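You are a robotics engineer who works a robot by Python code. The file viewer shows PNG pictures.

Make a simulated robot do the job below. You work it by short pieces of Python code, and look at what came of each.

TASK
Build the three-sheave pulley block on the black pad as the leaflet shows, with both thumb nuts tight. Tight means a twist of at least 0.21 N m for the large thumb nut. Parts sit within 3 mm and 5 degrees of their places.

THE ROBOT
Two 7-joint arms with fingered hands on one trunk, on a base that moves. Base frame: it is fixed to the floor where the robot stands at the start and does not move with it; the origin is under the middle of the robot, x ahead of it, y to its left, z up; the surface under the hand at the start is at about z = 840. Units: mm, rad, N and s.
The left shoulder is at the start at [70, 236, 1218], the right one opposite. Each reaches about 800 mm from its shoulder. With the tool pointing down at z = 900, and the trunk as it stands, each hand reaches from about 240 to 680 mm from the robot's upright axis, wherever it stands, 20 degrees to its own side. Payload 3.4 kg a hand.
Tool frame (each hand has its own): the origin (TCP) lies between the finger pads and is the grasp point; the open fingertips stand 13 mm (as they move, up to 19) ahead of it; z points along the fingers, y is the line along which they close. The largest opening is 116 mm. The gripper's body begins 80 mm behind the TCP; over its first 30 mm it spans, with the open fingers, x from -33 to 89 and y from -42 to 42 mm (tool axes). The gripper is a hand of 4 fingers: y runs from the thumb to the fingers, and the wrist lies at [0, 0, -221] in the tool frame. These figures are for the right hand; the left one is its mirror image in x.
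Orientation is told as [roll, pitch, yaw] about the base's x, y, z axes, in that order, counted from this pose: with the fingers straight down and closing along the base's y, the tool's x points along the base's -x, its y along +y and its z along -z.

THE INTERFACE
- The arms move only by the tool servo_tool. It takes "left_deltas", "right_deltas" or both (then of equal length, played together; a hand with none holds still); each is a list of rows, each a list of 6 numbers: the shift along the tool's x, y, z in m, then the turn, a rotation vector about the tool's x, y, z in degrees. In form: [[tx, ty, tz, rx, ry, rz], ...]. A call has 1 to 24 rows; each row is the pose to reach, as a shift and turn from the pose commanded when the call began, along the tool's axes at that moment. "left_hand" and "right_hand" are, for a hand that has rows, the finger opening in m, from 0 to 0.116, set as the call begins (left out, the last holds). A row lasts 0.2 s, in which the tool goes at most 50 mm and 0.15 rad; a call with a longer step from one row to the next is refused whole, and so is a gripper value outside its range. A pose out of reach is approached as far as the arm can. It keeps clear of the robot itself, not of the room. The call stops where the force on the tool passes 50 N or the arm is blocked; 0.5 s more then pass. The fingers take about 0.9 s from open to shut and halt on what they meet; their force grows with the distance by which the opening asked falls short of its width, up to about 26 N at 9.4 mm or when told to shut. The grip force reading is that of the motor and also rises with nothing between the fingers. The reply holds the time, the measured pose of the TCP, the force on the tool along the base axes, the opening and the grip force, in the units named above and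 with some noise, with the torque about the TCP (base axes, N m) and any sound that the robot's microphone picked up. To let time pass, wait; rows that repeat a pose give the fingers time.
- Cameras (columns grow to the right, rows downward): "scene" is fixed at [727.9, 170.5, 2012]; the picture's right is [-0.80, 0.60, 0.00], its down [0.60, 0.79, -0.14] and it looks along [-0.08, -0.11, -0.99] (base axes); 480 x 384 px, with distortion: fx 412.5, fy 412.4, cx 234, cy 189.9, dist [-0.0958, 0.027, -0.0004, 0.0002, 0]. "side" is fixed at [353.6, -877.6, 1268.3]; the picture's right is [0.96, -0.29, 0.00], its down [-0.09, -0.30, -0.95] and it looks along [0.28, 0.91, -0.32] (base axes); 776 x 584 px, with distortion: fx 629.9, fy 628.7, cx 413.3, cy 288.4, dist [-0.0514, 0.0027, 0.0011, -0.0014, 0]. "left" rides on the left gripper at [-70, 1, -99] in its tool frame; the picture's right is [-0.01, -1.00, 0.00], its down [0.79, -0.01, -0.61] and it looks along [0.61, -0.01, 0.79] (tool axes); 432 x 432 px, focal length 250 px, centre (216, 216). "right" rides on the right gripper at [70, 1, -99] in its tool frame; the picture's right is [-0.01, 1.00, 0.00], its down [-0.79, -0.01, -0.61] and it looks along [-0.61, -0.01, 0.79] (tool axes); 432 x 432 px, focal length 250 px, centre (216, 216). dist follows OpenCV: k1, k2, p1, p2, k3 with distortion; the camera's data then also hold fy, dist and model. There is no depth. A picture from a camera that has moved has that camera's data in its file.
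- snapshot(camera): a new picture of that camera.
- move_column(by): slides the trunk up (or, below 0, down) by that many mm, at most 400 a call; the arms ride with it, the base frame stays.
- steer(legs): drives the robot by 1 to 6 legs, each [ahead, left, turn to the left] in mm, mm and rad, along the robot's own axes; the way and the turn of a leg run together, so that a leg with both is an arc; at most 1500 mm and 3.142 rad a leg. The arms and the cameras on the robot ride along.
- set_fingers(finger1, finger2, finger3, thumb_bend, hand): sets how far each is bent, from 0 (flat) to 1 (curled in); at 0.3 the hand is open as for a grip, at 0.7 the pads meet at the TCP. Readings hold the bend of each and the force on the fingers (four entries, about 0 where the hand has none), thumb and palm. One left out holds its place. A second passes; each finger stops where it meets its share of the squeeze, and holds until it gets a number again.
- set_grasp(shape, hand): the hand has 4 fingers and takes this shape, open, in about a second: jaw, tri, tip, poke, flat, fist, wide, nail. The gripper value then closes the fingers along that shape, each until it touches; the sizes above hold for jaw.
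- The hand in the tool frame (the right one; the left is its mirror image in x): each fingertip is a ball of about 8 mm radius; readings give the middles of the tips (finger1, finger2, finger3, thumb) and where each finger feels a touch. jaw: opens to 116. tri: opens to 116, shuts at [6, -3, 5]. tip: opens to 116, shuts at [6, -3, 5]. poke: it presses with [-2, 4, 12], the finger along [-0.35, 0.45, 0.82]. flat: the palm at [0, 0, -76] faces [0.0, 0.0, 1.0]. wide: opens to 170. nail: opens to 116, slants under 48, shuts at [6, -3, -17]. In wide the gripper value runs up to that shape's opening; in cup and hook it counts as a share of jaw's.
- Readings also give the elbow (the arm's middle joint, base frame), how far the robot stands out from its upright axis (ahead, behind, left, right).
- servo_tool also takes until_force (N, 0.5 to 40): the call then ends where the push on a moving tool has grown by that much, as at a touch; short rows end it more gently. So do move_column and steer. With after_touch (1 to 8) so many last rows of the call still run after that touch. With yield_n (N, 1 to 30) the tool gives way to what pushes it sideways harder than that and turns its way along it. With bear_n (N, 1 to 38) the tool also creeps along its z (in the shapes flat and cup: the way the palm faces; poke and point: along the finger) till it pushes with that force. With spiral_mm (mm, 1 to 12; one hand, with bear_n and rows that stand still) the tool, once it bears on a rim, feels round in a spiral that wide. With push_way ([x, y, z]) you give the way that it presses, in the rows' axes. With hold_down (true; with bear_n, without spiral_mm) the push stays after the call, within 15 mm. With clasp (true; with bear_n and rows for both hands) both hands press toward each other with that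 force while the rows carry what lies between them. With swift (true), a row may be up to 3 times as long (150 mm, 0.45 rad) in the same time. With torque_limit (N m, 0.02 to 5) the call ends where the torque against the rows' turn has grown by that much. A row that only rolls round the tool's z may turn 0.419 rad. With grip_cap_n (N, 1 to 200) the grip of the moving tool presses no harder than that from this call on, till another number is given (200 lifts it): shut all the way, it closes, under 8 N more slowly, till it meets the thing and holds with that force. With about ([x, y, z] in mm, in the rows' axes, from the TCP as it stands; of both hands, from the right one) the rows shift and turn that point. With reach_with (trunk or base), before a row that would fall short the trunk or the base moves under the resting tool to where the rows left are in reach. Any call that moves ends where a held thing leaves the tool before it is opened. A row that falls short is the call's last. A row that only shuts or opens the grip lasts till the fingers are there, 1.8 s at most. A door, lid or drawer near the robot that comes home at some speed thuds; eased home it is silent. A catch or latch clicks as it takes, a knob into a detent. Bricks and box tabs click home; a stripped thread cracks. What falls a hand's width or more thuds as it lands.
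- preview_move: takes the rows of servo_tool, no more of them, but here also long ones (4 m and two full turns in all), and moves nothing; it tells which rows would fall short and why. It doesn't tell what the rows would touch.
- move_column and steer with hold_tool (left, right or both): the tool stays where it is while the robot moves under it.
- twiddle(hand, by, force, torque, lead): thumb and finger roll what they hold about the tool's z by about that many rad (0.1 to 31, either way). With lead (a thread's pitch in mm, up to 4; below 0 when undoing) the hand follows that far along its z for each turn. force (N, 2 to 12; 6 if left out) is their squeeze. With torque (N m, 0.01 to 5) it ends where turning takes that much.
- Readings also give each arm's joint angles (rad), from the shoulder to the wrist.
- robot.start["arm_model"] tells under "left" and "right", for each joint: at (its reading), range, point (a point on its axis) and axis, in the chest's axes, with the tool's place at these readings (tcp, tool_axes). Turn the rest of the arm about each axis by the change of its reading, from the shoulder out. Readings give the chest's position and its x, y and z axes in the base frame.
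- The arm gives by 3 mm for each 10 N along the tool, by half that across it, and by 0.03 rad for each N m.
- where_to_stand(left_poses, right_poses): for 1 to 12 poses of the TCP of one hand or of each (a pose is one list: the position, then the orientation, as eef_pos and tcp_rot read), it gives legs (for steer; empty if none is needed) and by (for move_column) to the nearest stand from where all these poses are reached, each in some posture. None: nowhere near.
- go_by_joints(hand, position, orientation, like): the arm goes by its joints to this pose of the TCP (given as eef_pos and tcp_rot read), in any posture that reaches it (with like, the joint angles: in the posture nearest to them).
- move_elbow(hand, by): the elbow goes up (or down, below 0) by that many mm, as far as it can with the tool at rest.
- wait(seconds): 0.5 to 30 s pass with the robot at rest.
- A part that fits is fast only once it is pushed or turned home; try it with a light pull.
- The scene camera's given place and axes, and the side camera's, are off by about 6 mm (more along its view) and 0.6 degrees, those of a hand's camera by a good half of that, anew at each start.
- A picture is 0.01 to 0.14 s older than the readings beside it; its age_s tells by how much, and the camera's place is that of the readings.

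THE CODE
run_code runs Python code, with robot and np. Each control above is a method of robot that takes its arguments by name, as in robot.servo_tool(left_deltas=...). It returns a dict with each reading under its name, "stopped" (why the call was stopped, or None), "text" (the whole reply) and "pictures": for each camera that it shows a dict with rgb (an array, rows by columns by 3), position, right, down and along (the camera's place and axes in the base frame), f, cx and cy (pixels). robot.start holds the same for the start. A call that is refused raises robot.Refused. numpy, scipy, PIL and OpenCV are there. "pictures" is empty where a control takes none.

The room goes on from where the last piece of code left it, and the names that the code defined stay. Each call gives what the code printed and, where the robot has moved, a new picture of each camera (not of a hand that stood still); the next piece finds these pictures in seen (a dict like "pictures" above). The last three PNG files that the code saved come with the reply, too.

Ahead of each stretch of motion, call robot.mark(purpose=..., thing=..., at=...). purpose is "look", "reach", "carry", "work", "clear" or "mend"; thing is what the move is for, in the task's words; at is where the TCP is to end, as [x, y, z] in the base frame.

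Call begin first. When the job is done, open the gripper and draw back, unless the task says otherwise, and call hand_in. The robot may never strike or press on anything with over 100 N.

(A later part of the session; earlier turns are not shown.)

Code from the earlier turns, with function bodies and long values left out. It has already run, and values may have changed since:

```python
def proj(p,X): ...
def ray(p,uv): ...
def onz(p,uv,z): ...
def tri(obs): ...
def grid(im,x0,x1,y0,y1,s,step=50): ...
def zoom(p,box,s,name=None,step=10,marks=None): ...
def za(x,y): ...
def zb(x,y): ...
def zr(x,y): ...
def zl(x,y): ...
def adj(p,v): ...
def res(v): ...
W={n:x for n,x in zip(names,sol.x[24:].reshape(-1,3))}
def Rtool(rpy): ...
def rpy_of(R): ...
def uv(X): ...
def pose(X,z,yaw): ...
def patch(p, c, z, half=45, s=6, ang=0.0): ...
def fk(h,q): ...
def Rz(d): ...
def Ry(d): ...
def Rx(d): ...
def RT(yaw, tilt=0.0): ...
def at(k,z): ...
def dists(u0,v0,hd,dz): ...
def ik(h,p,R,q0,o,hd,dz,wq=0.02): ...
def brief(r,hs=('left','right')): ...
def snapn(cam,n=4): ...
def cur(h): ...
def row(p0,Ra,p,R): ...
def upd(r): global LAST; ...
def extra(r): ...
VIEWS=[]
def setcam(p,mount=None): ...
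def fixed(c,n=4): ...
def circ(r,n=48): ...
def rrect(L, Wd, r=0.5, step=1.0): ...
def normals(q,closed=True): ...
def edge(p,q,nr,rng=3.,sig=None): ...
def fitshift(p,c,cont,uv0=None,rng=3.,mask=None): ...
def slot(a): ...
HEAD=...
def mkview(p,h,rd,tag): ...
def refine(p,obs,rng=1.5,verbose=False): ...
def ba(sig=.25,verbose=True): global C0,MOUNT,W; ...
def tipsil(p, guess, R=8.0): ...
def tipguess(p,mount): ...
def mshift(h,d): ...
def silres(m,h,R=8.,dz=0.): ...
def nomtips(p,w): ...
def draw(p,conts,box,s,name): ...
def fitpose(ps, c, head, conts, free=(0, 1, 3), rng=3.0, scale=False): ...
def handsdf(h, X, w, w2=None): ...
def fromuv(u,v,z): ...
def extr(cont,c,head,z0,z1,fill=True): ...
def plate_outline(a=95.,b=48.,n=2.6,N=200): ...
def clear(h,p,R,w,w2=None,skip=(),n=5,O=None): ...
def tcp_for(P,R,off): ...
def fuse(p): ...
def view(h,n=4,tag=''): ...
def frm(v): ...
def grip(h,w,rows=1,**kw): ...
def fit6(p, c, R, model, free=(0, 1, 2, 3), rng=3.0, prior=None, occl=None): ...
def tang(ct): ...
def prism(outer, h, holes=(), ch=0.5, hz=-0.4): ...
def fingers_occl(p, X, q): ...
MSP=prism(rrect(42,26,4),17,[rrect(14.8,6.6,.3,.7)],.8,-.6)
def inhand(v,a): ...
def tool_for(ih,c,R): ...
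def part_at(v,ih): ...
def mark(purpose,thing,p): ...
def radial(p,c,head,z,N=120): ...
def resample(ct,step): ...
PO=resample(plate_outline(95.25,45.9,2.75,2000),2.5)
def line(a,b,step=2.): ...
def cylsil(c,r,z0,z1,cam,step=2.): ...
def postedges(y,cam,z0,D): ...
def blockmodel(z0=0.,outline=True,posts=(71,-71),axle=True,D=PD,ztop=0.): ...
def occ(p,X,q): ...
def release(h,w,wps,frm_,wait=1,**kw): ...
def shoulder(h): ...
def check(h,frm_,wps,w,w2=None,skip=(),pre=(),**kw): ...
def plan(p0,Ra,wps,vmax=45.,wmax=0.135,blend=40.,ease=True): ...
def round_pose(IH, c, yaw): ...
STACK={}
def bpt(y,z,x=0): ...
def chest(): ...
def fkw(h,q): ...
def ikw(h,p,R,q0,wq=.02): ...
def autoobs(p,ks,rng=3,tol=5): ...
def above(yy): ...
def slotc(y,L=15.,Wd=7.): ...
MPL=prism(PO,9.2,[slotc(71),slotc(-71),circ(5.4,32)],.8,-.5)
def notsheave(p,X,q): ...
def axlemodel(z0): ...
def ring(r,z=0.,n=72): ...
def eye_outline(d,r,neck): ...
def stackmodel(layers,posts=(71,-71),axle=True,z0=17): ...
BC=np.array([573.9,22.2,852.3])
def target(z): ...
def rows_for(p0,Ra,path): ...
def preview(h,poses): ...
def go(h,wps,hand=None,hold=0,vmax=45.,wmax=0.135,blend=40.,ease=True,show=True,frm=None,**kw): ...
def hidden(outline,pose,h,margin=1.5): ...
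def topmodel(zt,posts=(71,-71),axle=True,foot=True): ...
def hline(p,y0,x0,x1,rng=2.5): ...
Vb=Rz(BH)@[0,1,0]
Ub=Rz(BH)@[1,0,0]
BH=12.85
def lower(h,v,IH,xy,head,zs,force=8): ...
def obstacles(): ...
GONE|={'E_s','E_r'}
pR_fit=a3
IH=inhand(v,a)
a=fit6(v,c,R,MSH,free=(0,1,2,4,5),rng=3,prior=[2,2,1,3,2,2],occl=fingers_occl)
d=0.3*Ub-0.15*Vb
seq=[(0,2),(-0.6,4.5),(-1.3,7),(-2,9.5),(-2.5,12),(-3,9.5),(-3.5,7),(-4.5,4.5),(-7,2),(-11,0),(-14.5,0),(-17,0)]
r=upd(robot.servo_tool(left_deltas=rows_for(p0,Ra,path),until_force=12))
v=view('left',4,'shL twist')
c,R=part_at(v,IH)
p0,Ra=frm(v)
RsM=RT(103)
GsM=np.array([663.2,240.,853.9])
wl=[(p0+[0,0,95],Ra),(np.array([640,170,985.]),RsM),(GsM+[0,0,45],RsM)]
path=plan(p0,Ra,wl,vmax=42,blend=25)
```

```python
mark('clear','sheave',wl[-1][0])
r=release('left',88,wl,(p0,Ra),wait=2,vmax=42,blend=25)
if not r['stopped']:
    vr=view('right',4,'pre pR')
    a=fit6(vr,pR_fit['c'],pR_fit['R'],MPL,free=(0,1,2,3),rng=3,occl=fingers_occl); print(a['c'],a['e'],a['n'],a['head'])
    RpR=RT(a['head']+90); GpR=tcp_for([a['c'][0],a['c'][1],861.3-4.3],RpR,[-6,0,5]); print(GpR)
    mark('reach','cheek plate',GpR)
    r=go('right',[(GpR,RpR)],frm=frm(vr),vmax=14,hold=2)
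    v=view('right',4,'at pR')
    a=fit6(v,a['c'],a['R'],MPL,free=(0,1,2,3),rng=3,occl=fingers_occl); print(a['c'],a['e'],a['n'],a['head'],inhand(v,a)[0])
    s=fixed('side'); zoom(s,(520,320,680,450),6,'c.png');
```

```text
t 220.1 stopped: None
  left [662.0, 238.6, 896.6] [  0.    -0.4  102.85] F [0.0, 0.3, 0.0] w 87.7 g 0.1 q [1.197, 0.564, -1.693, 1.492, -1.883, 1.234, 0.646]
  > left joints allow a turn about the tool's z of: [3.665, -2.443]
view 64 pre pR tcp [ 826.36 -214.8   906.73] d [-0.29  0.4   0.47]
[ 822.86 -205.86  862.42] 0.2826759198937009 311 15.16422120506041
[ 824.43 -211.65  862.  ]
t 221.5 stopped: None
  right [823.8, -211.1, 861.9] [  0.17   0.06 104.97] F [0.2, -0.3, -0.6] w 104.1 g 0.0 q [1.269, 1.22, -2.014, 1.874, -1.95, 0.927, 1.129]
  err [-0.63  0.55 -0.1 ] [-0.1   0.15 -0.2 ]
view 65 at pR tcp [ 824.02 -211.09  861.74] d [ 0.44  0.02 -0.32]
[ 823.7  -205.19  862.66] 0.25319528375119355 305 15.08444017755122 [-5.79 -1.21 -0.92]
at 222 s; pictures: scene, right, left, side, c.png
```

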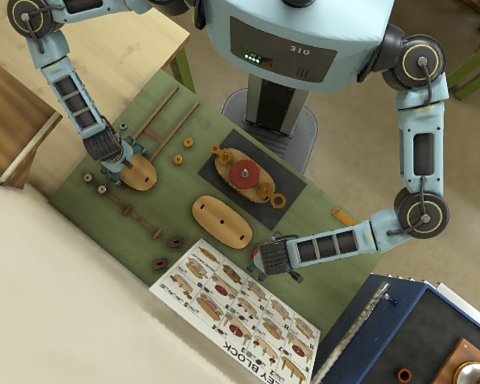

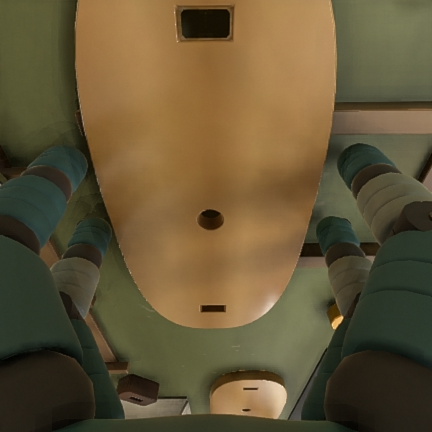

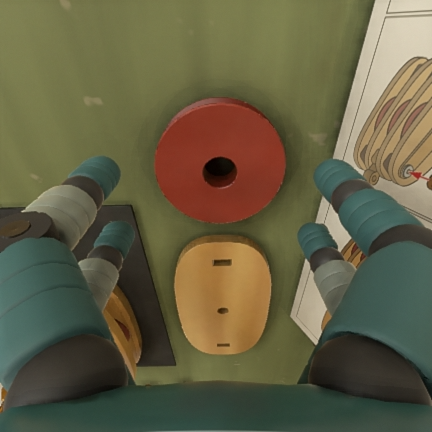

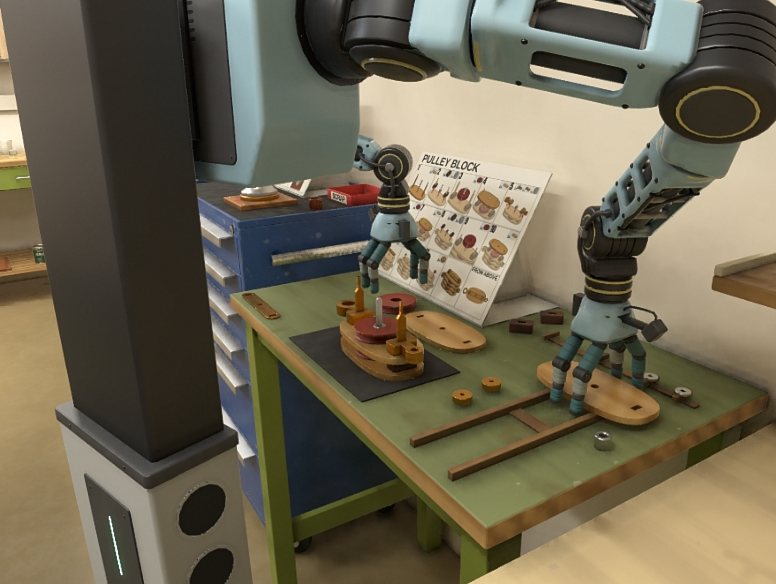

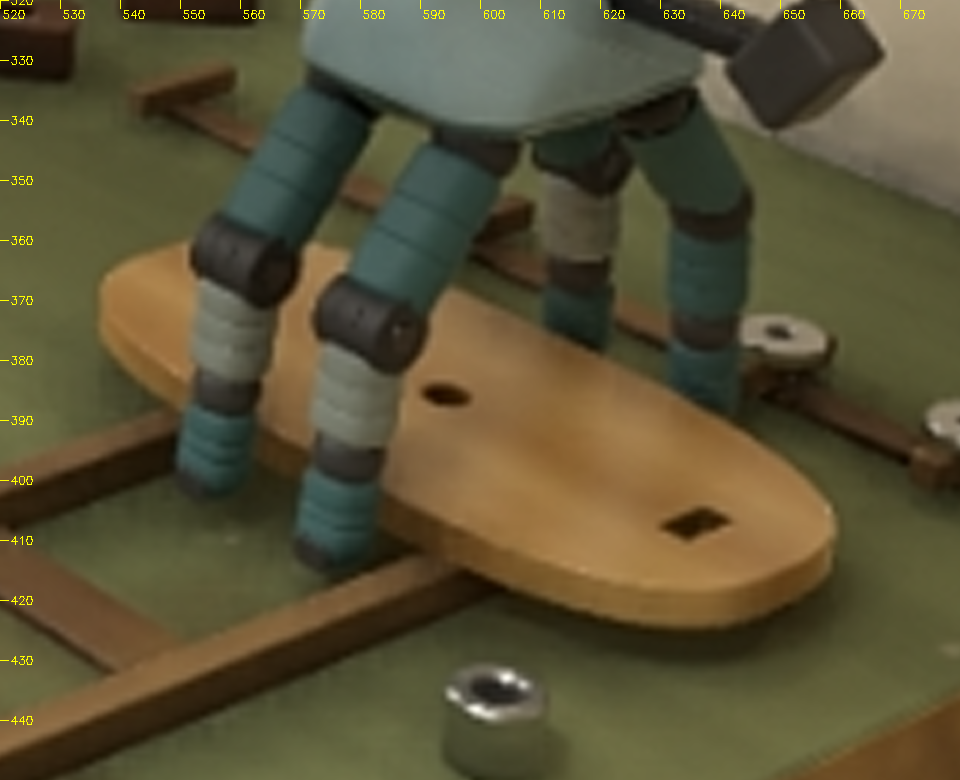

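```python
r=grip('right',76,grip_cap_n=18)
v=view('right',4,'grip pR')
a=fit6(v,a['c'],a['R'],MPL,free=(0,1,2,3),rng=3,occl=fingers_occl); print(a['c'],a['e'],a['n'],a['head']); IH=inhand(v,a); print(IH[0])
a6=fit6(v,a['c'],a['R'],MPL,free=(0,1,2,3,4,5),rng=2,occl=fingers_occl); print(a6['c'],a6['x'],a6['e'])
GONE.add('pR')
p0,Ra=frm(v)
ph,Rh=tool_for(IH,[BC[0],BC[1],957.5+6+9.2+1.5],Rz(BH)); pe,_=tool_for(IH,[BC[0],BC[1],906+1.5],Rz(BH)); print(ph,pe)
wps=[(p0+[0,0,40],Ra),(np.array([735,-95,985.]),Rh),(np.array([620,0,988.]),Rh),(ph+[3,0,10],Rh),(ph,Rh)]
check('right',(p0,Ra),wps,88,88)
print(clear('right',pe,Rh,101,101))
O=obstacles()
for p,R in plan(p0,Ra,wps): 
    c=p+R@IH[0]; X=c+np.vstack([PO+[0,0,-9.2],PO*.7+[0,0,-9.2],PO*.4+[0,0,-9.2]])@(R@IH[1]).T
    from scipy.spatial import cKDTree
    t=cKDTree(X); print(np.round(c,0), min((round(float(t.query(Y)[0].min())),k) for k,Y in O.items()),end=' | ')
```

```text
t 222.4 stopped: None
  right [823.6, -211.3, 862.1] [  0.17   0.06 104.97] F [0.7, -0.5, -0.3] w 90.0 g 18.2 q [1.269, 1.22, -2.014, 1.876, -1.95, 0.927, 1.129]
  tips [[18.5, 51.2, 5.5], [-18.9, 50.6, 6.1], [-18.3, -51.0, 6.3], [19.0, -50.3, 5.2]] ff [14.1, 14.1, 13.5, 0.1, 14.6, 0.0]
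  > right joints allow a turn about the tool's z of: [1.92, -4.189]
view 66 grip pR tcp [ 823.84 -211.32  861.95] d [ 0.47 -0.05 -0.31]
[ 822.05 -205.43  862.63] 0.273614334833364 270 14.723900711523212
[-6.16  0.21 -0.68]
[ 821.83 -205.48  862.62] [-0.22 -0.05 -0.01 -0.17 -0.01 -0.25] 0.26444898324993016
[575.49  16.25 973.52] [575.49  16.25 906.82]
13 rows; reach 309 380 clear [((17.5, 'tipR', 'dist+1+1'), 8), ((25.2, 'tipR', 'dist-1+1'), 7), ((33.2, 'barw1', 'dist+1-1'), 0)]
every row is in reach
[(12.8, 'sh2', 'dist-1+1'), (18.4, 'p1', 'dist-1-1'), (31.0, 'sh1', 'dist-1-1'), (35.9, 'axle', 'prox-1+1'), (42.0, 'b2', 'dist-1+1')]
[ 822. -205.  881.] (40, 'b3') | [ 815. -197.  908.] (57, 'b3') | [ 794. -168.  929.] (72, 'n2') | [ 772. -140.  950.] (88, 'n2') | [ 750. -111.  970.] (103, 'tipR') | [724. -83. 983.] (80, 'tipR') | [694. -56. 987.] (55, 'tipR') | [661. -30. 988.] (32, 'tipR') | [629.  -3. 988.] (21, 'tipR') | [603.  12. 987.] (20, 'tipL') | [583.  20. 985.] (18, 'tipR') | [575.  22. 979.] (12, 'tipL') | [574.  22. 974.] (7, 'tipL') |
at 222 s; pictures: scene, right, side
```

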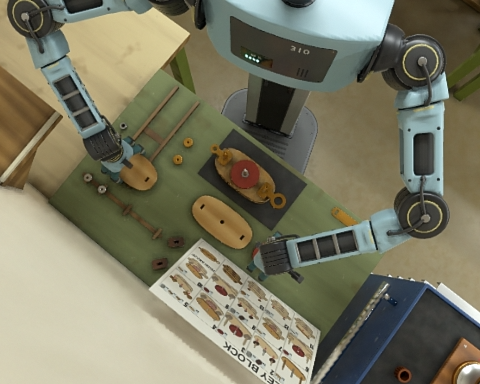

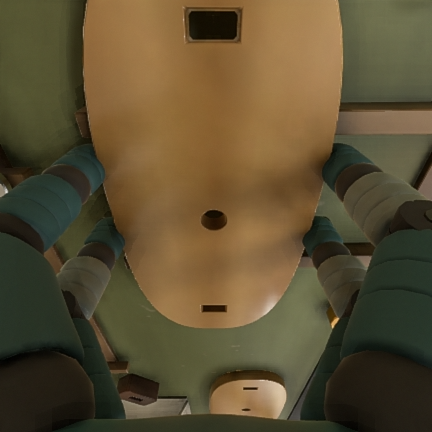

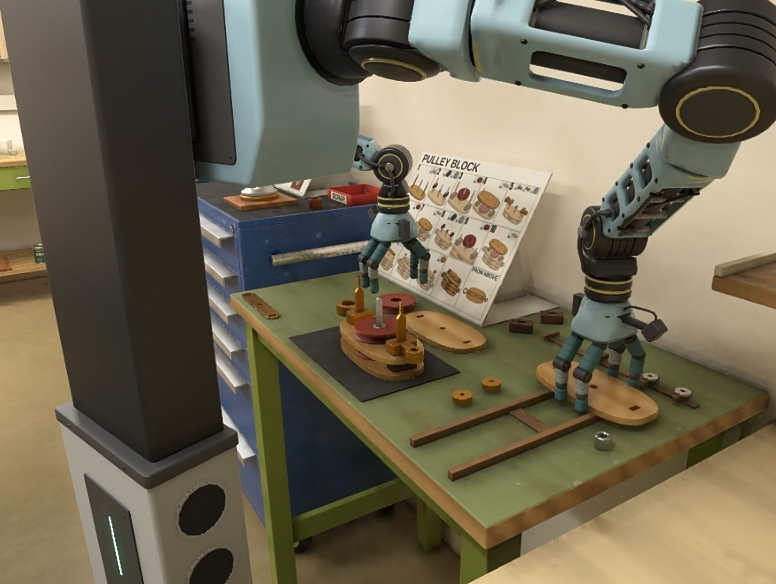

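```python
ph=ph+[0,0,2.5]
wps=[(p0+[0,0,40],Ra),(np.array([735,-95,985.]),Rh),(np.array([620,0,988.]),Rh),(ph+[3,0,8],Rh),(ph,Rh)]
mark('carry','cheek plate',pe)
r=go('right',wps,frm=(p0,Ra),hold=3)
v=view('right',4,'pR hover')
c,R=part_at(v,IH)
a=fit6(v,c,R,MPL,free=(0,1,2,3,4,5),rng=3,prior=[2,2,1,3,2,2],occl=fingers_occl); print(c,a['c'],a['x'],a['e'],a['n'],a['head'])
zoom(v,(170,0,260,60),10,'a.png',step=5,marks=np.vstack([a['pts'][0],proj(v,np.array([bpt(-71,105)]))]));
s=fixed('side'); zoom(s,(320,250,440,390),6.5,'c.png');
```

```text
t 226.4 stopped: None
  right [573.4, 15.3, 976.3] [ -0.11   0.11 103.13] F [0.3, 0.1, -1.4] w 89.4 g 18.0 q [1.36, 0.335, -1.819, 2.121, -1.915, 1.414, 2.192]
  err [-2.09 -0.95  0.28] [-0.06 -0.25  0.11]
view 67 pR hover tcp [573.69  15.15 975.73] d [ 0.58 -0.31 -1.15]
[572.07  21.1  976.4 ] [572.24  21.66 976.11] [ 0.17  0.56 -0.29 -0.34 -0.12  0.98] 0.2714703189691244 294 12.677123804809396
at 226 s; pictures: scene, right, side, a.png, c.png
```

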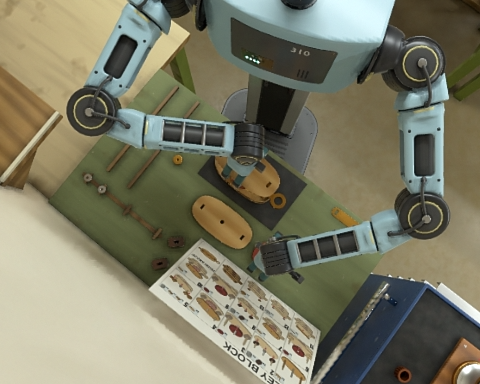

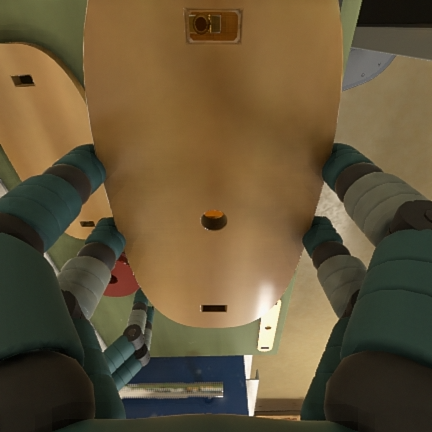

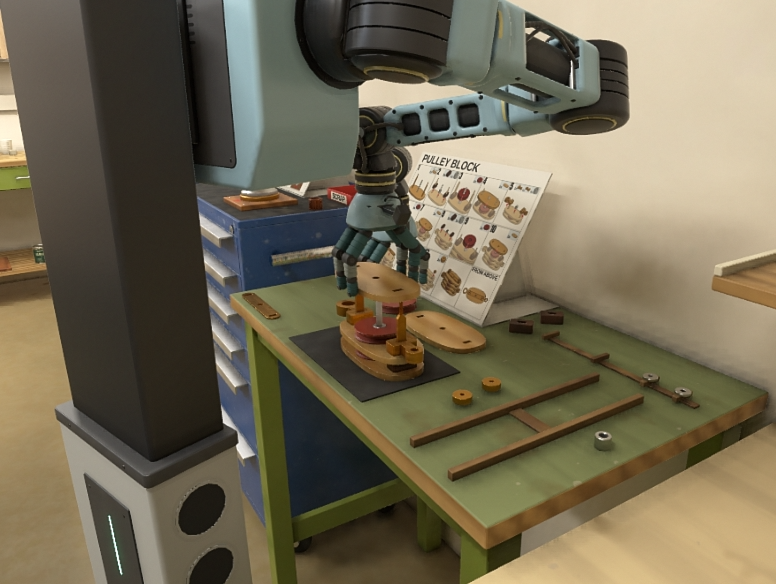

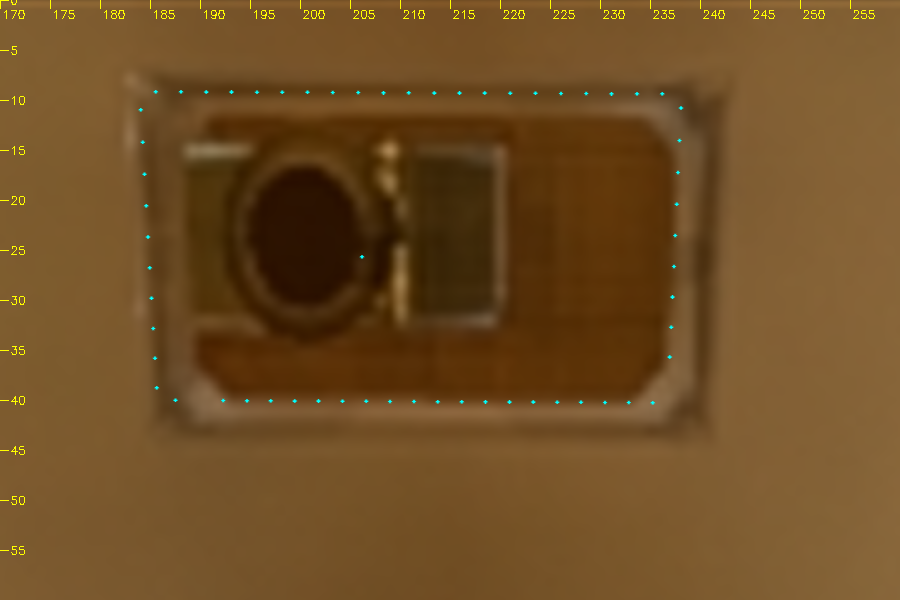

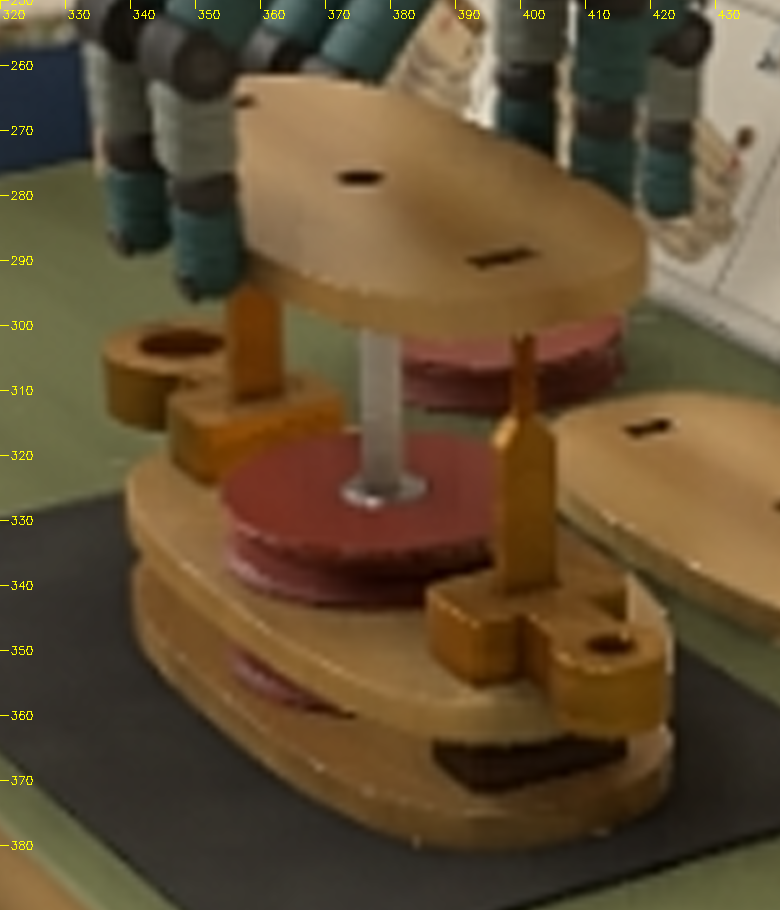

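```python
st=onz(v,[200.4,23.6],957.3); print('stud',st,'-> block centre',st+71*Vb)
for z in (974.6,):
    sl=onz(v,[213.3,25.6],z); sb=onz(v,[212.8,25.7],z-9.2); print('slot',sl,sb, np.linalg.norm(onz(v,[188.3,25.7],z-9.2)-onz(v,[237.2,25.7],z-9.2)), np.linalg.norm(onz(v,[213,11.6],z-9.2)-onz(v,[213,40],z-9.2)))
zoom(v,(190,290,240,330),16,'a.png',step=5,marks=a['pts'][0]);
zoom(v,(190,200,240,240),16,'b.png',step=5,marks=a['pts'][0]);
print(a['c']+a['R']@[0,-71,0], a['c']+a['R']@[0,71,0])
```

```text
stud [591.73 -47.12 957.3 ] -> block centre [575.7   22.05 957.3 ]
slot [587.19 -47.64 974.6 ] [587.39 -47.55 965.4 ] 15.600424302013344 7.223207460558834
[587.83 -47.61 976.41] [556.65  90.93 975.81]
at 226 s; pictures: a.png, b.png
```

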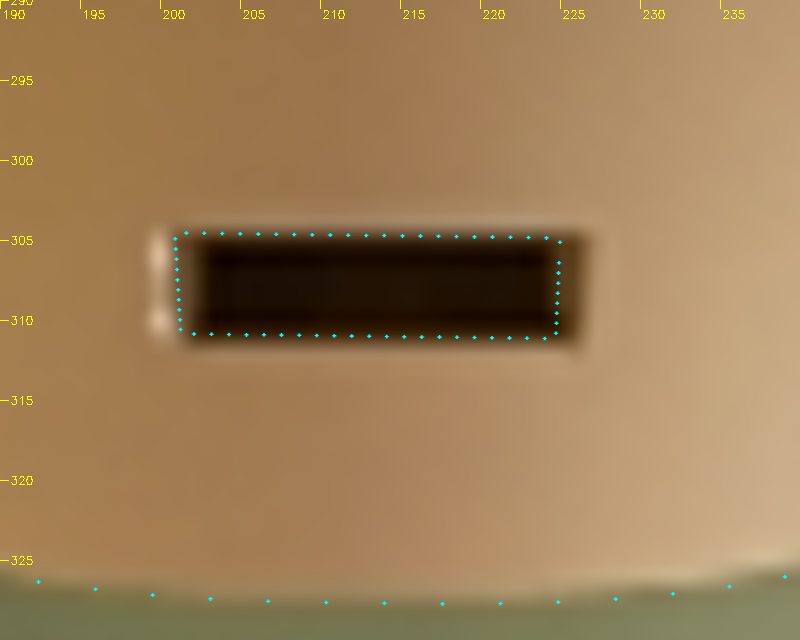

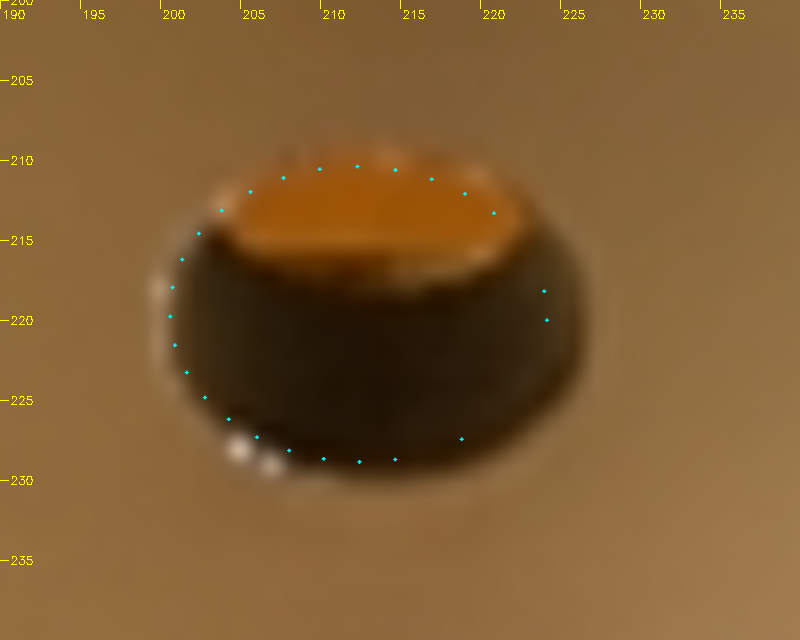

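```python
A=onz(v,[213.3,25.6],974.6); B=onz(v,[213.3,308],974.6); hp=np.degrees(np.arctan2(*(B-A)[1::-1]))-90; print('plate head',hp,np.linalg.norm(B-A))
p0,Ra=frm(v)
def about(p0,Ra,piv,to,dyaw):
    Rr=Rz(dyaw); return np.array(to)+Rr@(p0-piv),Rr@Ra
piv=np.array([587.3,-47.6,965.4])
path=[about(p0,Ra,piv,[st[0],st[1],z],12.82-hp) for z in (964,961.5,960.5,960.5)]
r=upd(robot.servo_tool(right_deltas=rows_for(p0,Ra,path),until_force=5)); brief(r,['right'])
v=view('right',4,'pR low hover')
zoom(v,(170,0,260,60),10,'a.png',step=5);
```

```text
plate head 12.515565143178108 143.1441341289788
t 227.4 stopped: None
  right [578.7, 14.6, 970.6] [ -0.06   0.11 103.76] F [-0.3, 0.1, -1.1] w 89.4 g 17.8 q [1.356, 0.349, -1.829, 2.112, -1.922, 1.401, 2.164]
view 68 pR low hover tcp [578.84  15.17 970.43] d [ 0.27  1.14 -0.35]
at 227 s; pictures: scene, right, side, a.png
```

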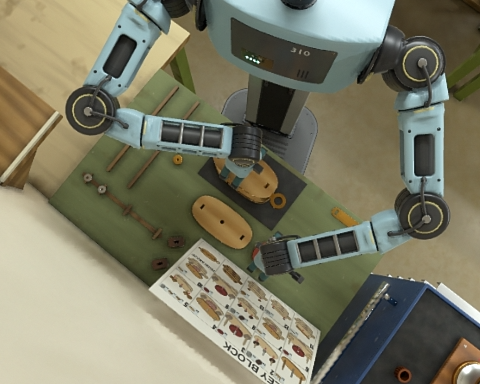

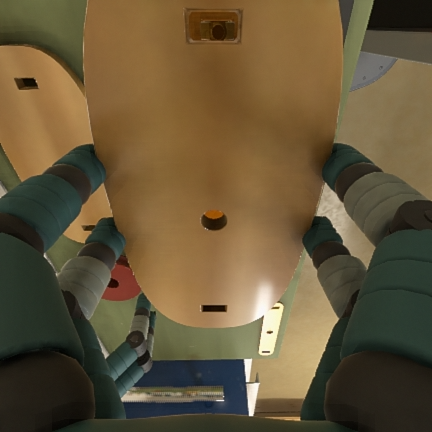

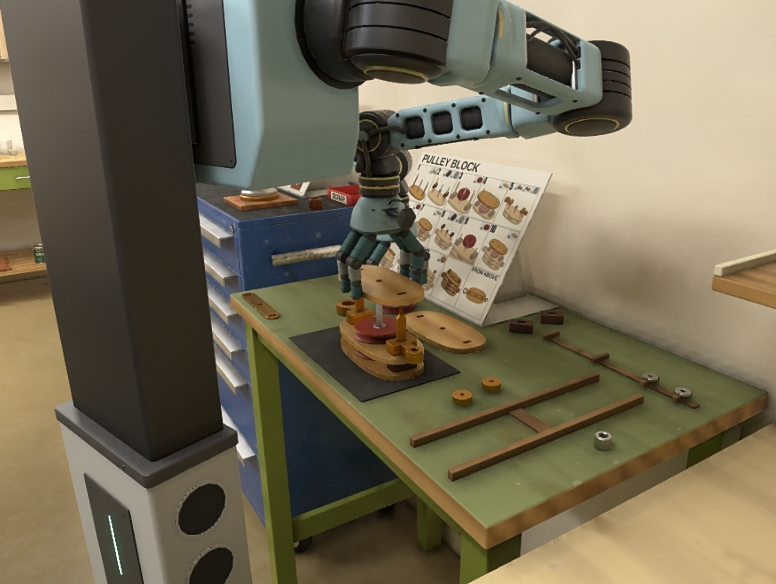

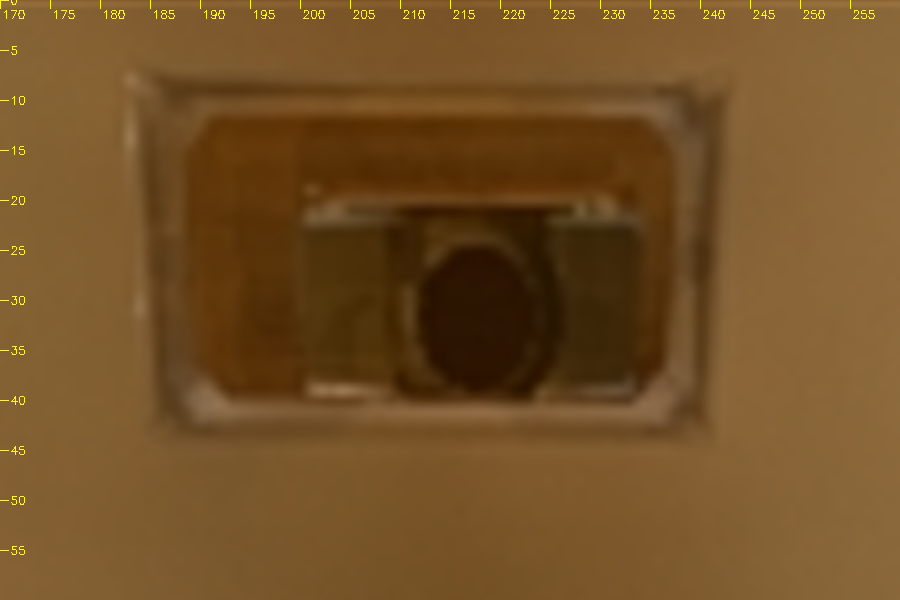

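```python
p0,Ra=frm(v); c,R=part_at(v,IH); zb=c[2]-1.8-9.2
st=onz(v,[217.4,31.6],957.3); sb=onz(v,[212.8,25.7],zb); d=st-sb; print(zb,st,sb,d@Ub,d@Vb)
d=-1.15*Ub+1.4*Vb
path=[(p0+[d[0],d[1],z-zb],Ra) for z in (959.6,958.8,956.5,953,945,940,935,930,920,908,901,897.5,894.5)]
r=upd(robot.servo_tool(right_deltas=rows_for(p0,Ra,path),until_force=8)); brief(r,['right']); extra(r)
v=view('right',4,'pR down'); c,R=part_at(v,IH); print(c)
zoom(v,(170,0,260,60),10,'a.png',step=5);
```

```text
960.0953906749785 [591.32 -46.21 957.3 ] [593.13 -47.39 960.1 ] -1.5028415492838842 1.5563074933593948
t 231.0 stopped: None
  right [578.7, 18.0, 906.6] [ -0.06   0.11 103.76] F [0.4, -0.5, 2.9] w 89.2 g 17.9 q [1.244, 0.305, -1.939, 1.972, -2.059, 1.292, 2.14]
  > right joints allow a turn about the tool's z of: [1.571, -5.236]
view 69 pR down tcp [578.31  16.97 906.96] d [-0.78 -2.06  0.72]
[576.64  22.9  907.64]
at 231 s; pictures: scene, right, side, a.png
```

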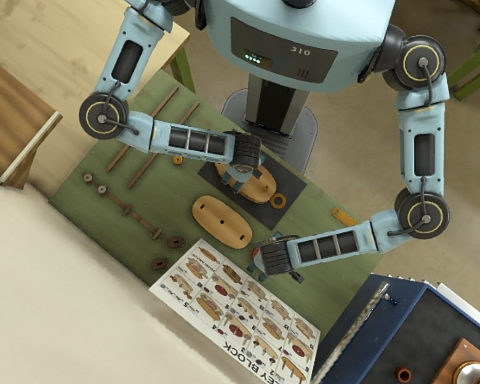

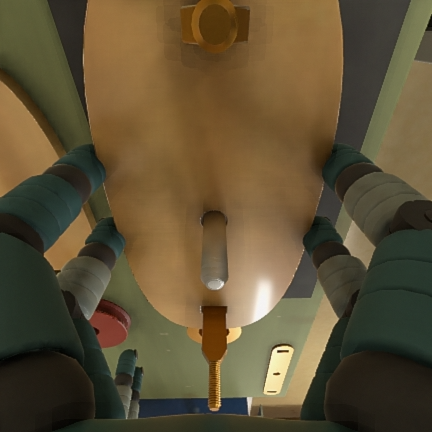

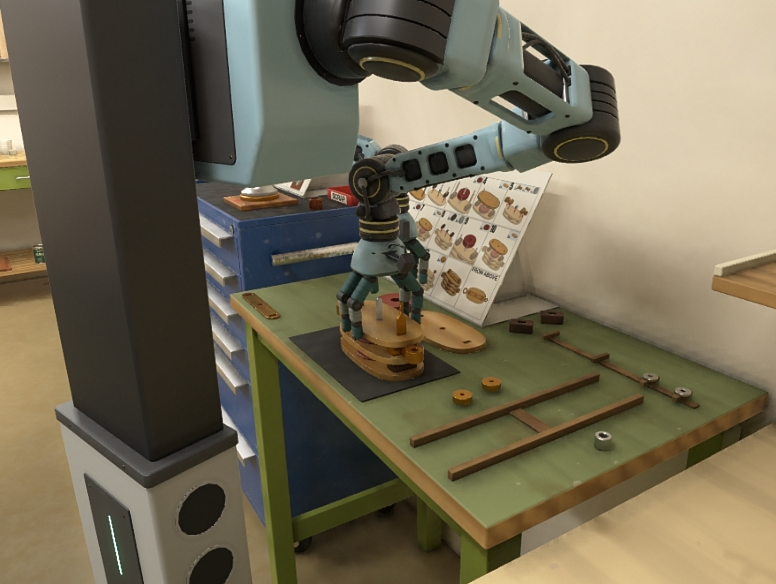

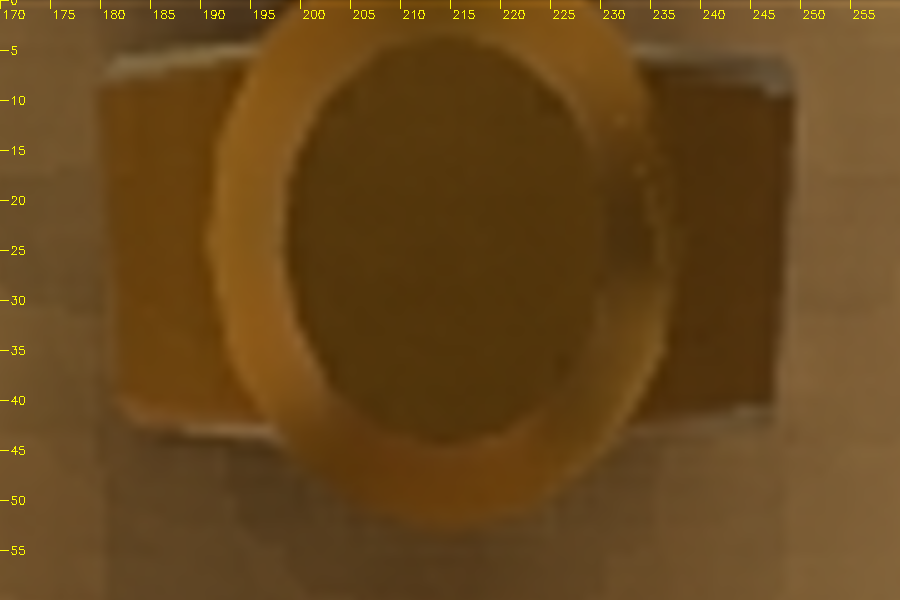

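```python
STACK['p2']=lambda:extr(PO,BC,BH,896.7,905.9)
print(HEAD)
O=obstacles()
for k in ('spA','spB'):
    for dy in (90,270):
        for tilt in (0,8,15,25):
            for ox in (19,-19):
                if ox<0 and tilt>0: continue
                R_=RT(HEAD[k]+dy,tilt); G=tcp_for(W[k]+[0,0,-6.6],R_,[ox,0,5])
                print(k,round(HEAD[k]+dy),tilt,ox,clear('right',G,R_,51,51,skip=(k,),n=3,O=O), int(np.linalg.norm(G+R_@[0,0,-221]-shoulder('right'))))
s=fixed('side'); zoom(s,(470,260,600,360),7,'c.png');
zoom(VIEWS[55],(60,300,260,430),5,'a.png');
```

```text
{'spA': -32, 'spB': -22, 'spC': -50, 'spD': -10, 'E_s': 32, 'e_s': 2, 'pR_l': 14.8, 'pR_r': 14.8, 'pM_l': 15.2, 'pM_r': 15.2, 'pL_l': 18, 'pL_r': 18, 'st_l': 15, 'st_r': 15}
spA 58 0 19 [(-13.8, 'leaflet', 'body'), (-6.2, 'spB', 'dist-1-1'), (42.4, 'leafback', 'joint')] 547
spA 58 0 -19 [(1.5, 'leaflet', 'dist-1+1'), (21.8, 'pM', 'dist+1+1'), (31.6, 'spB', 'dist-1-1')] 514
spA 58 8 19 [(-9.0, 'leaflet', 'prox-1+1'), (-5.4, 'spB', 'dist-1-1'), (41.5, 'pM', 'dist+1+1')] 519
spA 58 15 19 [(-9.8, 'leaflet', 'prox-1+1'), (-3.3, 'spB', 'dist-1-1'), (39.6, 'pM', 'dist+1+1')] 497
spA 58 25 19 [(-8.6, 'leaflet', 'dist-1+1'), (3.0, 'spB', 'dist-1-1'), (36.3, 'pM', 'dist+1+1')] 471
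spA 238 0 19 [(1.5, 'leaflet', 'dist+1-1'), (21.8, 'pM', 'dist-1-1'), (31.6, 'spB', 'dist+1+1')] 514
spA 238 0 -19 [(-13.8, 'leaflet', 'body'), (-6.2, 'spB', 'dist+1+1'), (31.1, 'leafback', 'cam')] 547
spA 238 8 19 [(-3.3, 'leaflet', 'dist+1-1'), (24.5, 'pM', 'dist-1-1'), (30.3, 'spB', 'dist+1+1')] 541
spA 238 15 19 [(-7.8, 'leaflet', 'dist+1-1'), (24.0, 'leafback', 'joint'), (26.6, 'pM', 'dist-1-1')] 567
spA 238 25 19 [(-36.8, 'leaflet', 'joint'), (-3.9, 'leafback', 'joint'), (25.3, 'spB', 'dist+1+1')] 606
spB 68 0 19 [(-22.5, 'leaflet', 'joint'), (-18.0, 'leafback', 'joint'), (-3.2, 'wall', 'prox-1-1')] 605
spB 68 0 -19 [(-7.3, 'spA', 'dist+1+1'), (9.9, 'leaflet', 'joint'), (19.5, 'wall', 'prox-1-1')] 573
spB 68 8 19 [(0.6, 'wall', 'prox-1-1'), (4.2, 'leaflet', 'joint'), (8.9, 'leafback', 'blk')] 578
spB 68 15 19 [(4.3, 'wall', 'prox-1-1'), (16.2, 'leaflet', 'body'), (21.7, 'leafback', 'blk')] 557
spB 68 25 19 [(9.8, 'wall', 'prox-1-1'), (20.1, 'spA', 'dist+1+1'), (27.5, 'leaflet', 'body')] 532
spB 248 0 19 [(-7.3, 'leafback', 'cam'), (-7.3, 'spA', 'dist-1-1'), (9.9, 'leaflet', 'joint')] 573
spB 248 0 -19 [(-22.5, 'leaflet', 'joint'), (-18.0, 'leafback', 'joint'), (-4.8, 'wall', 'cam')] 605
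spB 248 8 19 [(-17.6, 'leaflet', 'joint'), (-15.1, 'leafback', 'cam'), (-5.3, 'spA', 'dist-1-1')] 599
spB 248 15 19 [(-38.5, 'leafback', 'joint'), (-32.1, 'leaflet', 'joint'), (-3.6, 'wall', 'joint')] 624
spB 248 25 19 [(-36.4, 'leafback', 'joint'), (-26.4, 'wall', 'joint'), (-11.4, 'leaflet', 'joint')] 660
at 231 s; pictures: c.png, a.png
```

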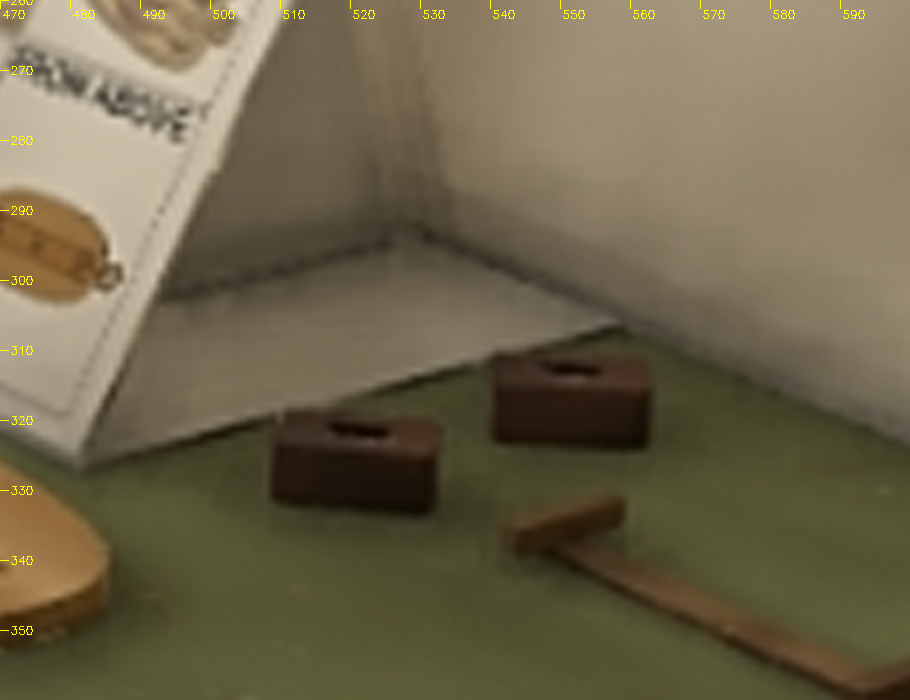

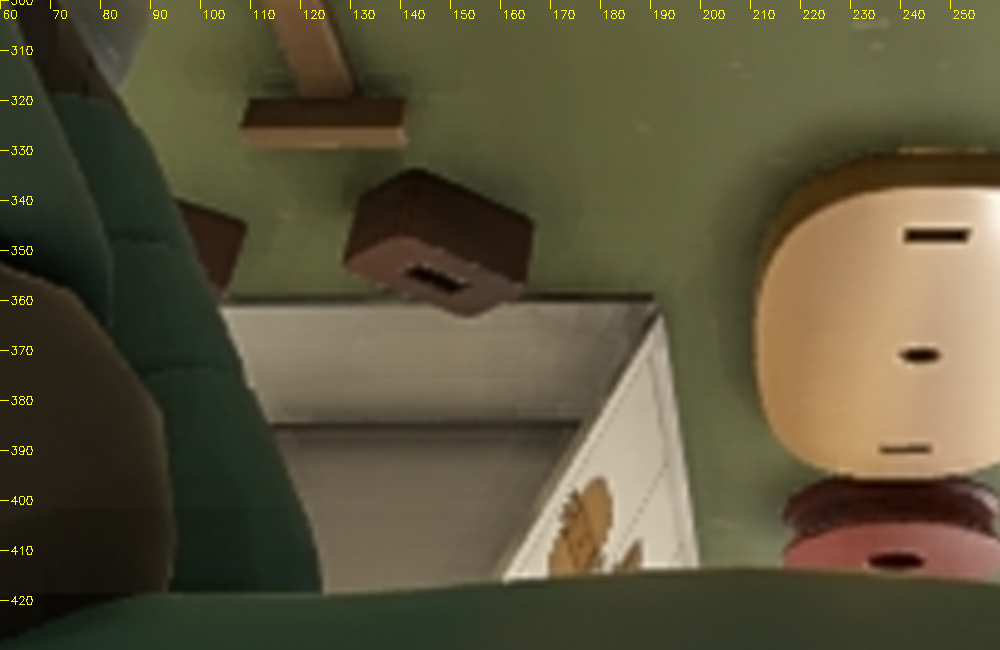

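```python
v55=VIEWS[55]
for q in ([109,325.5],[141,325.5],[109.5,329.5],[141,329.5]): print(uv(onz(v55,q,850.5)))
for q in ([190.5,360.5],[105,360.5]): print('foot',uv(onz(v55,q,841)))
for k in ('spA','spB'): print(k,uv(W[k]))
a=fit6(v55,W['spA'],Rz(HEAD['spA']),MSP,free=(0,1,3),rng=3,occl=fingers_occl); print(a['c'],a['head'],a['e'])
cb=(onz(v55,[109,325.5],850.5)+onz(v55,[141,329.5],850.5))/2
STACK['rackend']=lambda:extr(rrect(36,7),cb,14.8,840,850.5)
O=obstacles()
for k in ('spA','spB'):
    res=[]
    for dy in (0,180):
        for tilt in (-4,0,8,15,20,25):
            for ox in (19,-19):
                if ox*tilt<-80: continue
                for lean in (-8,0,8):
                    R_=RT(HEAD[k]+dy,tilt)@Rx(lean); G=tcp_for(W[k]+[0,0,-6.6],R_,[ox,0,5])
                    cl=clear('right',G,R_,36,36,skip=(k,),n=2,O=O); res.append((cl[0][0],k,round(HEAD[k]+dy),tilt,ox,lean,cl,int(np.linalg.norm(G+R_@[0,0,-221]-shoulder('right')))))
    for x in sorted(res,key=lambda x:-x[0])[:12]: print(x[1:])
```

```text
[ 860.32 -220.27  850.5 ]
[ 825.22 -219.81  850.5 ]
[ 861.99 -211.78  850.5 ]
[ 826.8  -211.31  850.5 ]
foot [ 778.71 -108.9   841.  ]
foot [ 897.92 -110.84  841.  ]
spA [ 827.42 -161.31  856.44]
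spB [ 902.05 -159.49  856.46]
[841.14  57.61 856.44] -34.06338960626047 0.18806401997871064
('spA', 148, 25, 19, 8, [(17.8, 'leaflet', 'prox-1-1'), (18.1, 'spB', 'dist+1-1')], 529)
('spA', 148, 25, 19, 0, [(16.4, 'spB', 'dist+1-1'), (17.5, 'leaflet', 'body')], 554)
('spA', 148, 25, 19, -8, [(15.1, 'spB', 'dist+1-1'), (15.7, 'leaflet', 'body')], 582)
('spA', 148, 20, 19, 8, [(12.1, 'leaflet', 'prox-1-1'), (19.9, 'spB', 'dist+1-1')], 521)
('spA', 148, 20, 19, 0, [(9.4, 'leaflet', 'body'), (18.3, 'spB', 'dist+1-1')], 546)
('spA', 148, 20, 19, -8, [(7.1, 'leaflet', 'body'), (16.9, 'spB', 'dist+1-1')], 574)
('spA', 148, 15, 19, 8, [(6.4, 'leaflet', 'prox-1-1'), (21.6, 'spB', 'dist+1-1')], 514)
('spA', -32, 20, 19, -8, [(2.0, 'leaflet', 'prox+1+1'), (3.0, 'rackend', 'dist-1-1')], 502)
('spA', 148, 15, 19, 0, [(1.8, 'leaflet', 'body'), (20.0, 'spB', 'dist+1-1')], 540)
('spA', -32, 15, 19, -8, [(0.2, 'rackend', 'dist-1-1'), (5.3, 'leaflet', 'body')], 501)
('spA', -32, 8, 19, 0, [(-0.6, 'rackend', 'dist-1-1'), (-0.0, 'leaflet', 'body')], 528)
('spA', 148, 8, 19, 8, [(-1.4, 'leaflet', 'prox-1-1'), (23.7, 'spB', 'dist+1-1')], 506)
('spB', -22, 0, 19, -8, [(3.8, 'leaflet', 'cam'), (5.7, 'wall', 'prox-1+1')], 572)
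('spB', -22, -4, 19, -8, [(3.1, 'wall', 'prox-1+1'), (8.5, 'leaflet', 'cam')], 579)
('spB', -22, 20, 19, -8, [(-2.0, 'leaflet', 'cam'), (16.5, 'leafback', 'prox-1+1')], 547)
('spB', -22, 8, 19, -8, [(-2.2, 'leaflet', 'cam'), (11.3, 'wall', 'prox-1+1')], 559)
('spB', 158, 8, 19, 8, [(-2.7, 'spA', 'dist-1+1'), (2.9, 'wall', 'cam')], 569)
('spB', -22, 25, 19, -8, [(-2.8, 'leaflet', 'body'), (17.0, 'leafback', 'prox-1+1')], 545)
('spB', -22, 15, 19, -8, [(-3.0, 'leaflet', 'cam'), (16.6, 'wall', 'prox-1+1')], 551)
('spB', -22, -4, -19, -8, [(-4.4, 'spA', 'dist+1-1'), (10.2, 'leaflet', 'cam')], 563)
('spB', -22, 0, -19, -8, [(-6.2, 'spA', 'dist+1-1'), (7.8, 'leaflet', 'body')], 557)
('spB', 158, 0, 19, 8, [(-6.2, 'spA', 'dist-1+1'), (4.7, 'leaflet', 'blk')], 557)
('spB', -22, -4, 19, 0, [(-7.3, 'wall', 'joint'), (-2.7, 'leaflet', 'cam')], 604)
('spB', 158, 8, 19, 0, [(-7.3, 'wall', 'cam'), (0.1, 'leaflet', 'joint')], 594)
at 231 s; pictures: none, as the robot has not moved
```

```python
p0,Ra=frm(v)
RA=RT(146.5,25)@Rx(3); GA=tcp_for([841.2,56.5,856.5-6.4],RA,[19,0,5]); print(GA,uv(GA))
preA=GA+fromuv(4,-8,27)
w1=[(p0+[0,0,85],Ra)]
w2=[(fromuv(720,-215,985),RT(125,12)),(fromuv(812,-185,925),RA),(preA,RA)]
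check('right',(p0,Ra),w1,101,101,skip=('p2',))
check('right',w1[-1],w2,38,38,pre=w1)
print(clear('right',GA,RA,38,38,skip=('spA',)),clear('right',GA,RA,24,10,skip=('spA',)))
print([clear('right',p,R,101 if i<4 else 60,n=1)[0] for i,(p,R) in enumerate(plan(*w1[-1],w2))])
```

```text
[828.46  64.62 862.66] [ 817.43 -149.43  862.66]
2 rows; reach 332 348 clear [((44.0, 'axle', 'dist-1+1'), 0), ((60.7, 'axle', 'dist-1+1'), 1)]
every row is in reach
13 rows; reach 325 531 clear [((15.0, 'leaflet', 'dist-1-1'), 11), ((15.8, 'leaflet', 'dist-1-1'), 10), ((15.9, 'leaflet', 'dist-1-1'), 12)]
every row is in reach
[(16.4, 'spB', 'dist+1-1'), (18.3, 'leaflet', 'prox-1-1'), (25.0, 'rackend', 'dist+1+1'), (32.3, 'pM', 'dist-1+1'), (51.7, 'wall', 'joint')] [(17.4, 'leaflet', 'dist-1-1'), (17.6, 'spB', 'dist+1-1'), (24.9, 'rackend', 'dist+1+1'), (40.9, 'pM', 'dist-1+1'), (51.7, 'wall', 'joint')]
[(48.0, 'tipR', 'dist+1+1'), (22.3, 'tipR', 'dist+1+1'), (30.2, 'tipR', 'dist+1+1'), (56.7, 'tipR', 'dist-1+1'), (105.4, 'tipR', 'dist-1+1'), (80.9, 'leaflet', 'dist-1-1'), (53.5, 'leaflet', 'dist-1-1'), (30.5, 'leaflet', 'dist-1-1'), (17.9, 'leaflet', 'dist-1-1'), (15.2, 'leaflet', 'dist-1-1'), (16.2, 'leaflet', 'prox-1-1'), (16.3, 'leaflet', 'prox-1-1')]
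at 231 s; pictures: scene, side
```

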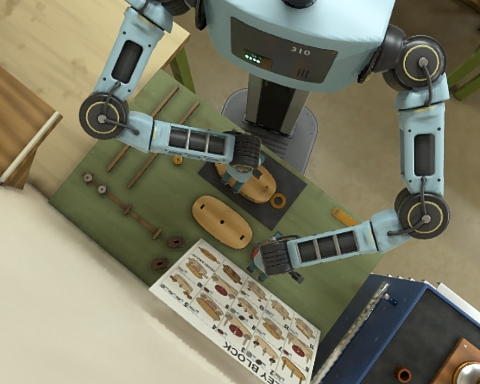

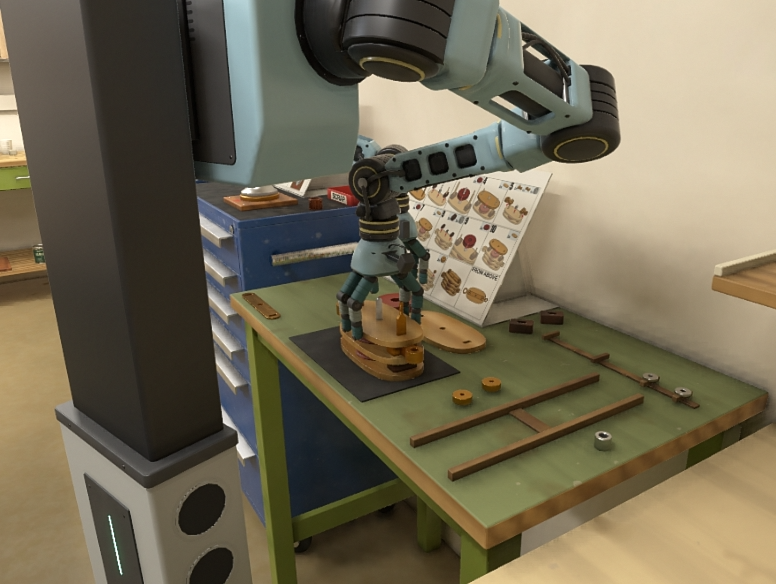

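```python
RA=RT(146.5,25); GA=tcp_for([841.2,56.5,856.5-6.4],RA,[19,0,5]); preA=GA+fromuv(4,-11,27)
w2=[(fromuv(720,-215,985),RT(125,12)),(fromuv(812,-190,925),RA),(preA,RA)]
check('right',w1[-1],w2+[(GA,RA)],38,38,pre=w1,skip=('spA',))
mark('clear','cheek plate',w1[-1][0])
r=release('right',101,w1,(p0,Ra),wait=2,vmax=40)
if not r['stopped']:
    mark('reach','spacer',GA)
    r=go('right',w2,hand=38,frm=w1[-1],hold=3)
    v=view('right',4,'pre spA')
    a=fit6(v,np.array([841.2,56.5,856.5]),Rz(-33),MSP,free=(0,1,3),rng=5,occl=fingers_occl); print(a['c'],a['e'],a['n'],a['head'])
    a3=fit6(v,a['c'],a['R'],MSP,free=(0,1,2,3),rng=2,occl=fingers_occl); print(a3['c'],a3['e'],a3['n'],a3['head'])
    q=proj(v,a['c'][None])[0].astype(int); zoom(np.clip(v['f32']*1.6,0,255).astype(np.uint8),(q[0]-60,q[1]-70,q[0]+60,q[1]+50),7,'a.png',marks=a3['pts'][0]);
```

```text
13 rows; reach 325 553 clear [((15.9, 'spB', 'dist+1-1'), 12), ((17.2, 'spB', 'dist+1-1'), 11), ((17.5, 'leaflet', 'dist-1-1'), 9)]
every row is in reach
t 233.6 stopped: None
  right [577.6, 15.8, 990.6] [ -0.17   0.   103.76] F [0.3, 0.1, -0.6] w 100.6 g 0.1 q [1.368, 0.351, -1.785, 2.136, -1.89, 1.44, 2.173]
  > right joints allow a turn about the tool's z of: [0.873, -5.236]
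t 236.7 stopped: None
  right [836.6, 53.9, 887.4] [ -0.06 -25.15 146.22] F [0.1, -0.6, -0.3] w 37.3 g 0.0 q [1.157, 0.45, -1.637, 0.972, -1.274, 1.126, -0.03]
  err [ 1.32 -1.33 -2.26] [ 0.13  0.1  -0.31]
view 70 pre spA tcp [835.21  54.13 887.26] d [-2.79  0.45 -0.29]
[840.45  55.79 856.5 ] 0.3706678459918433 203 -34.077340160051115
[840.56  55.69 856.66] 0.33674226978366645 201 -33.853769146902344
at 237 s; pictures: scene, right, side, a.png
```

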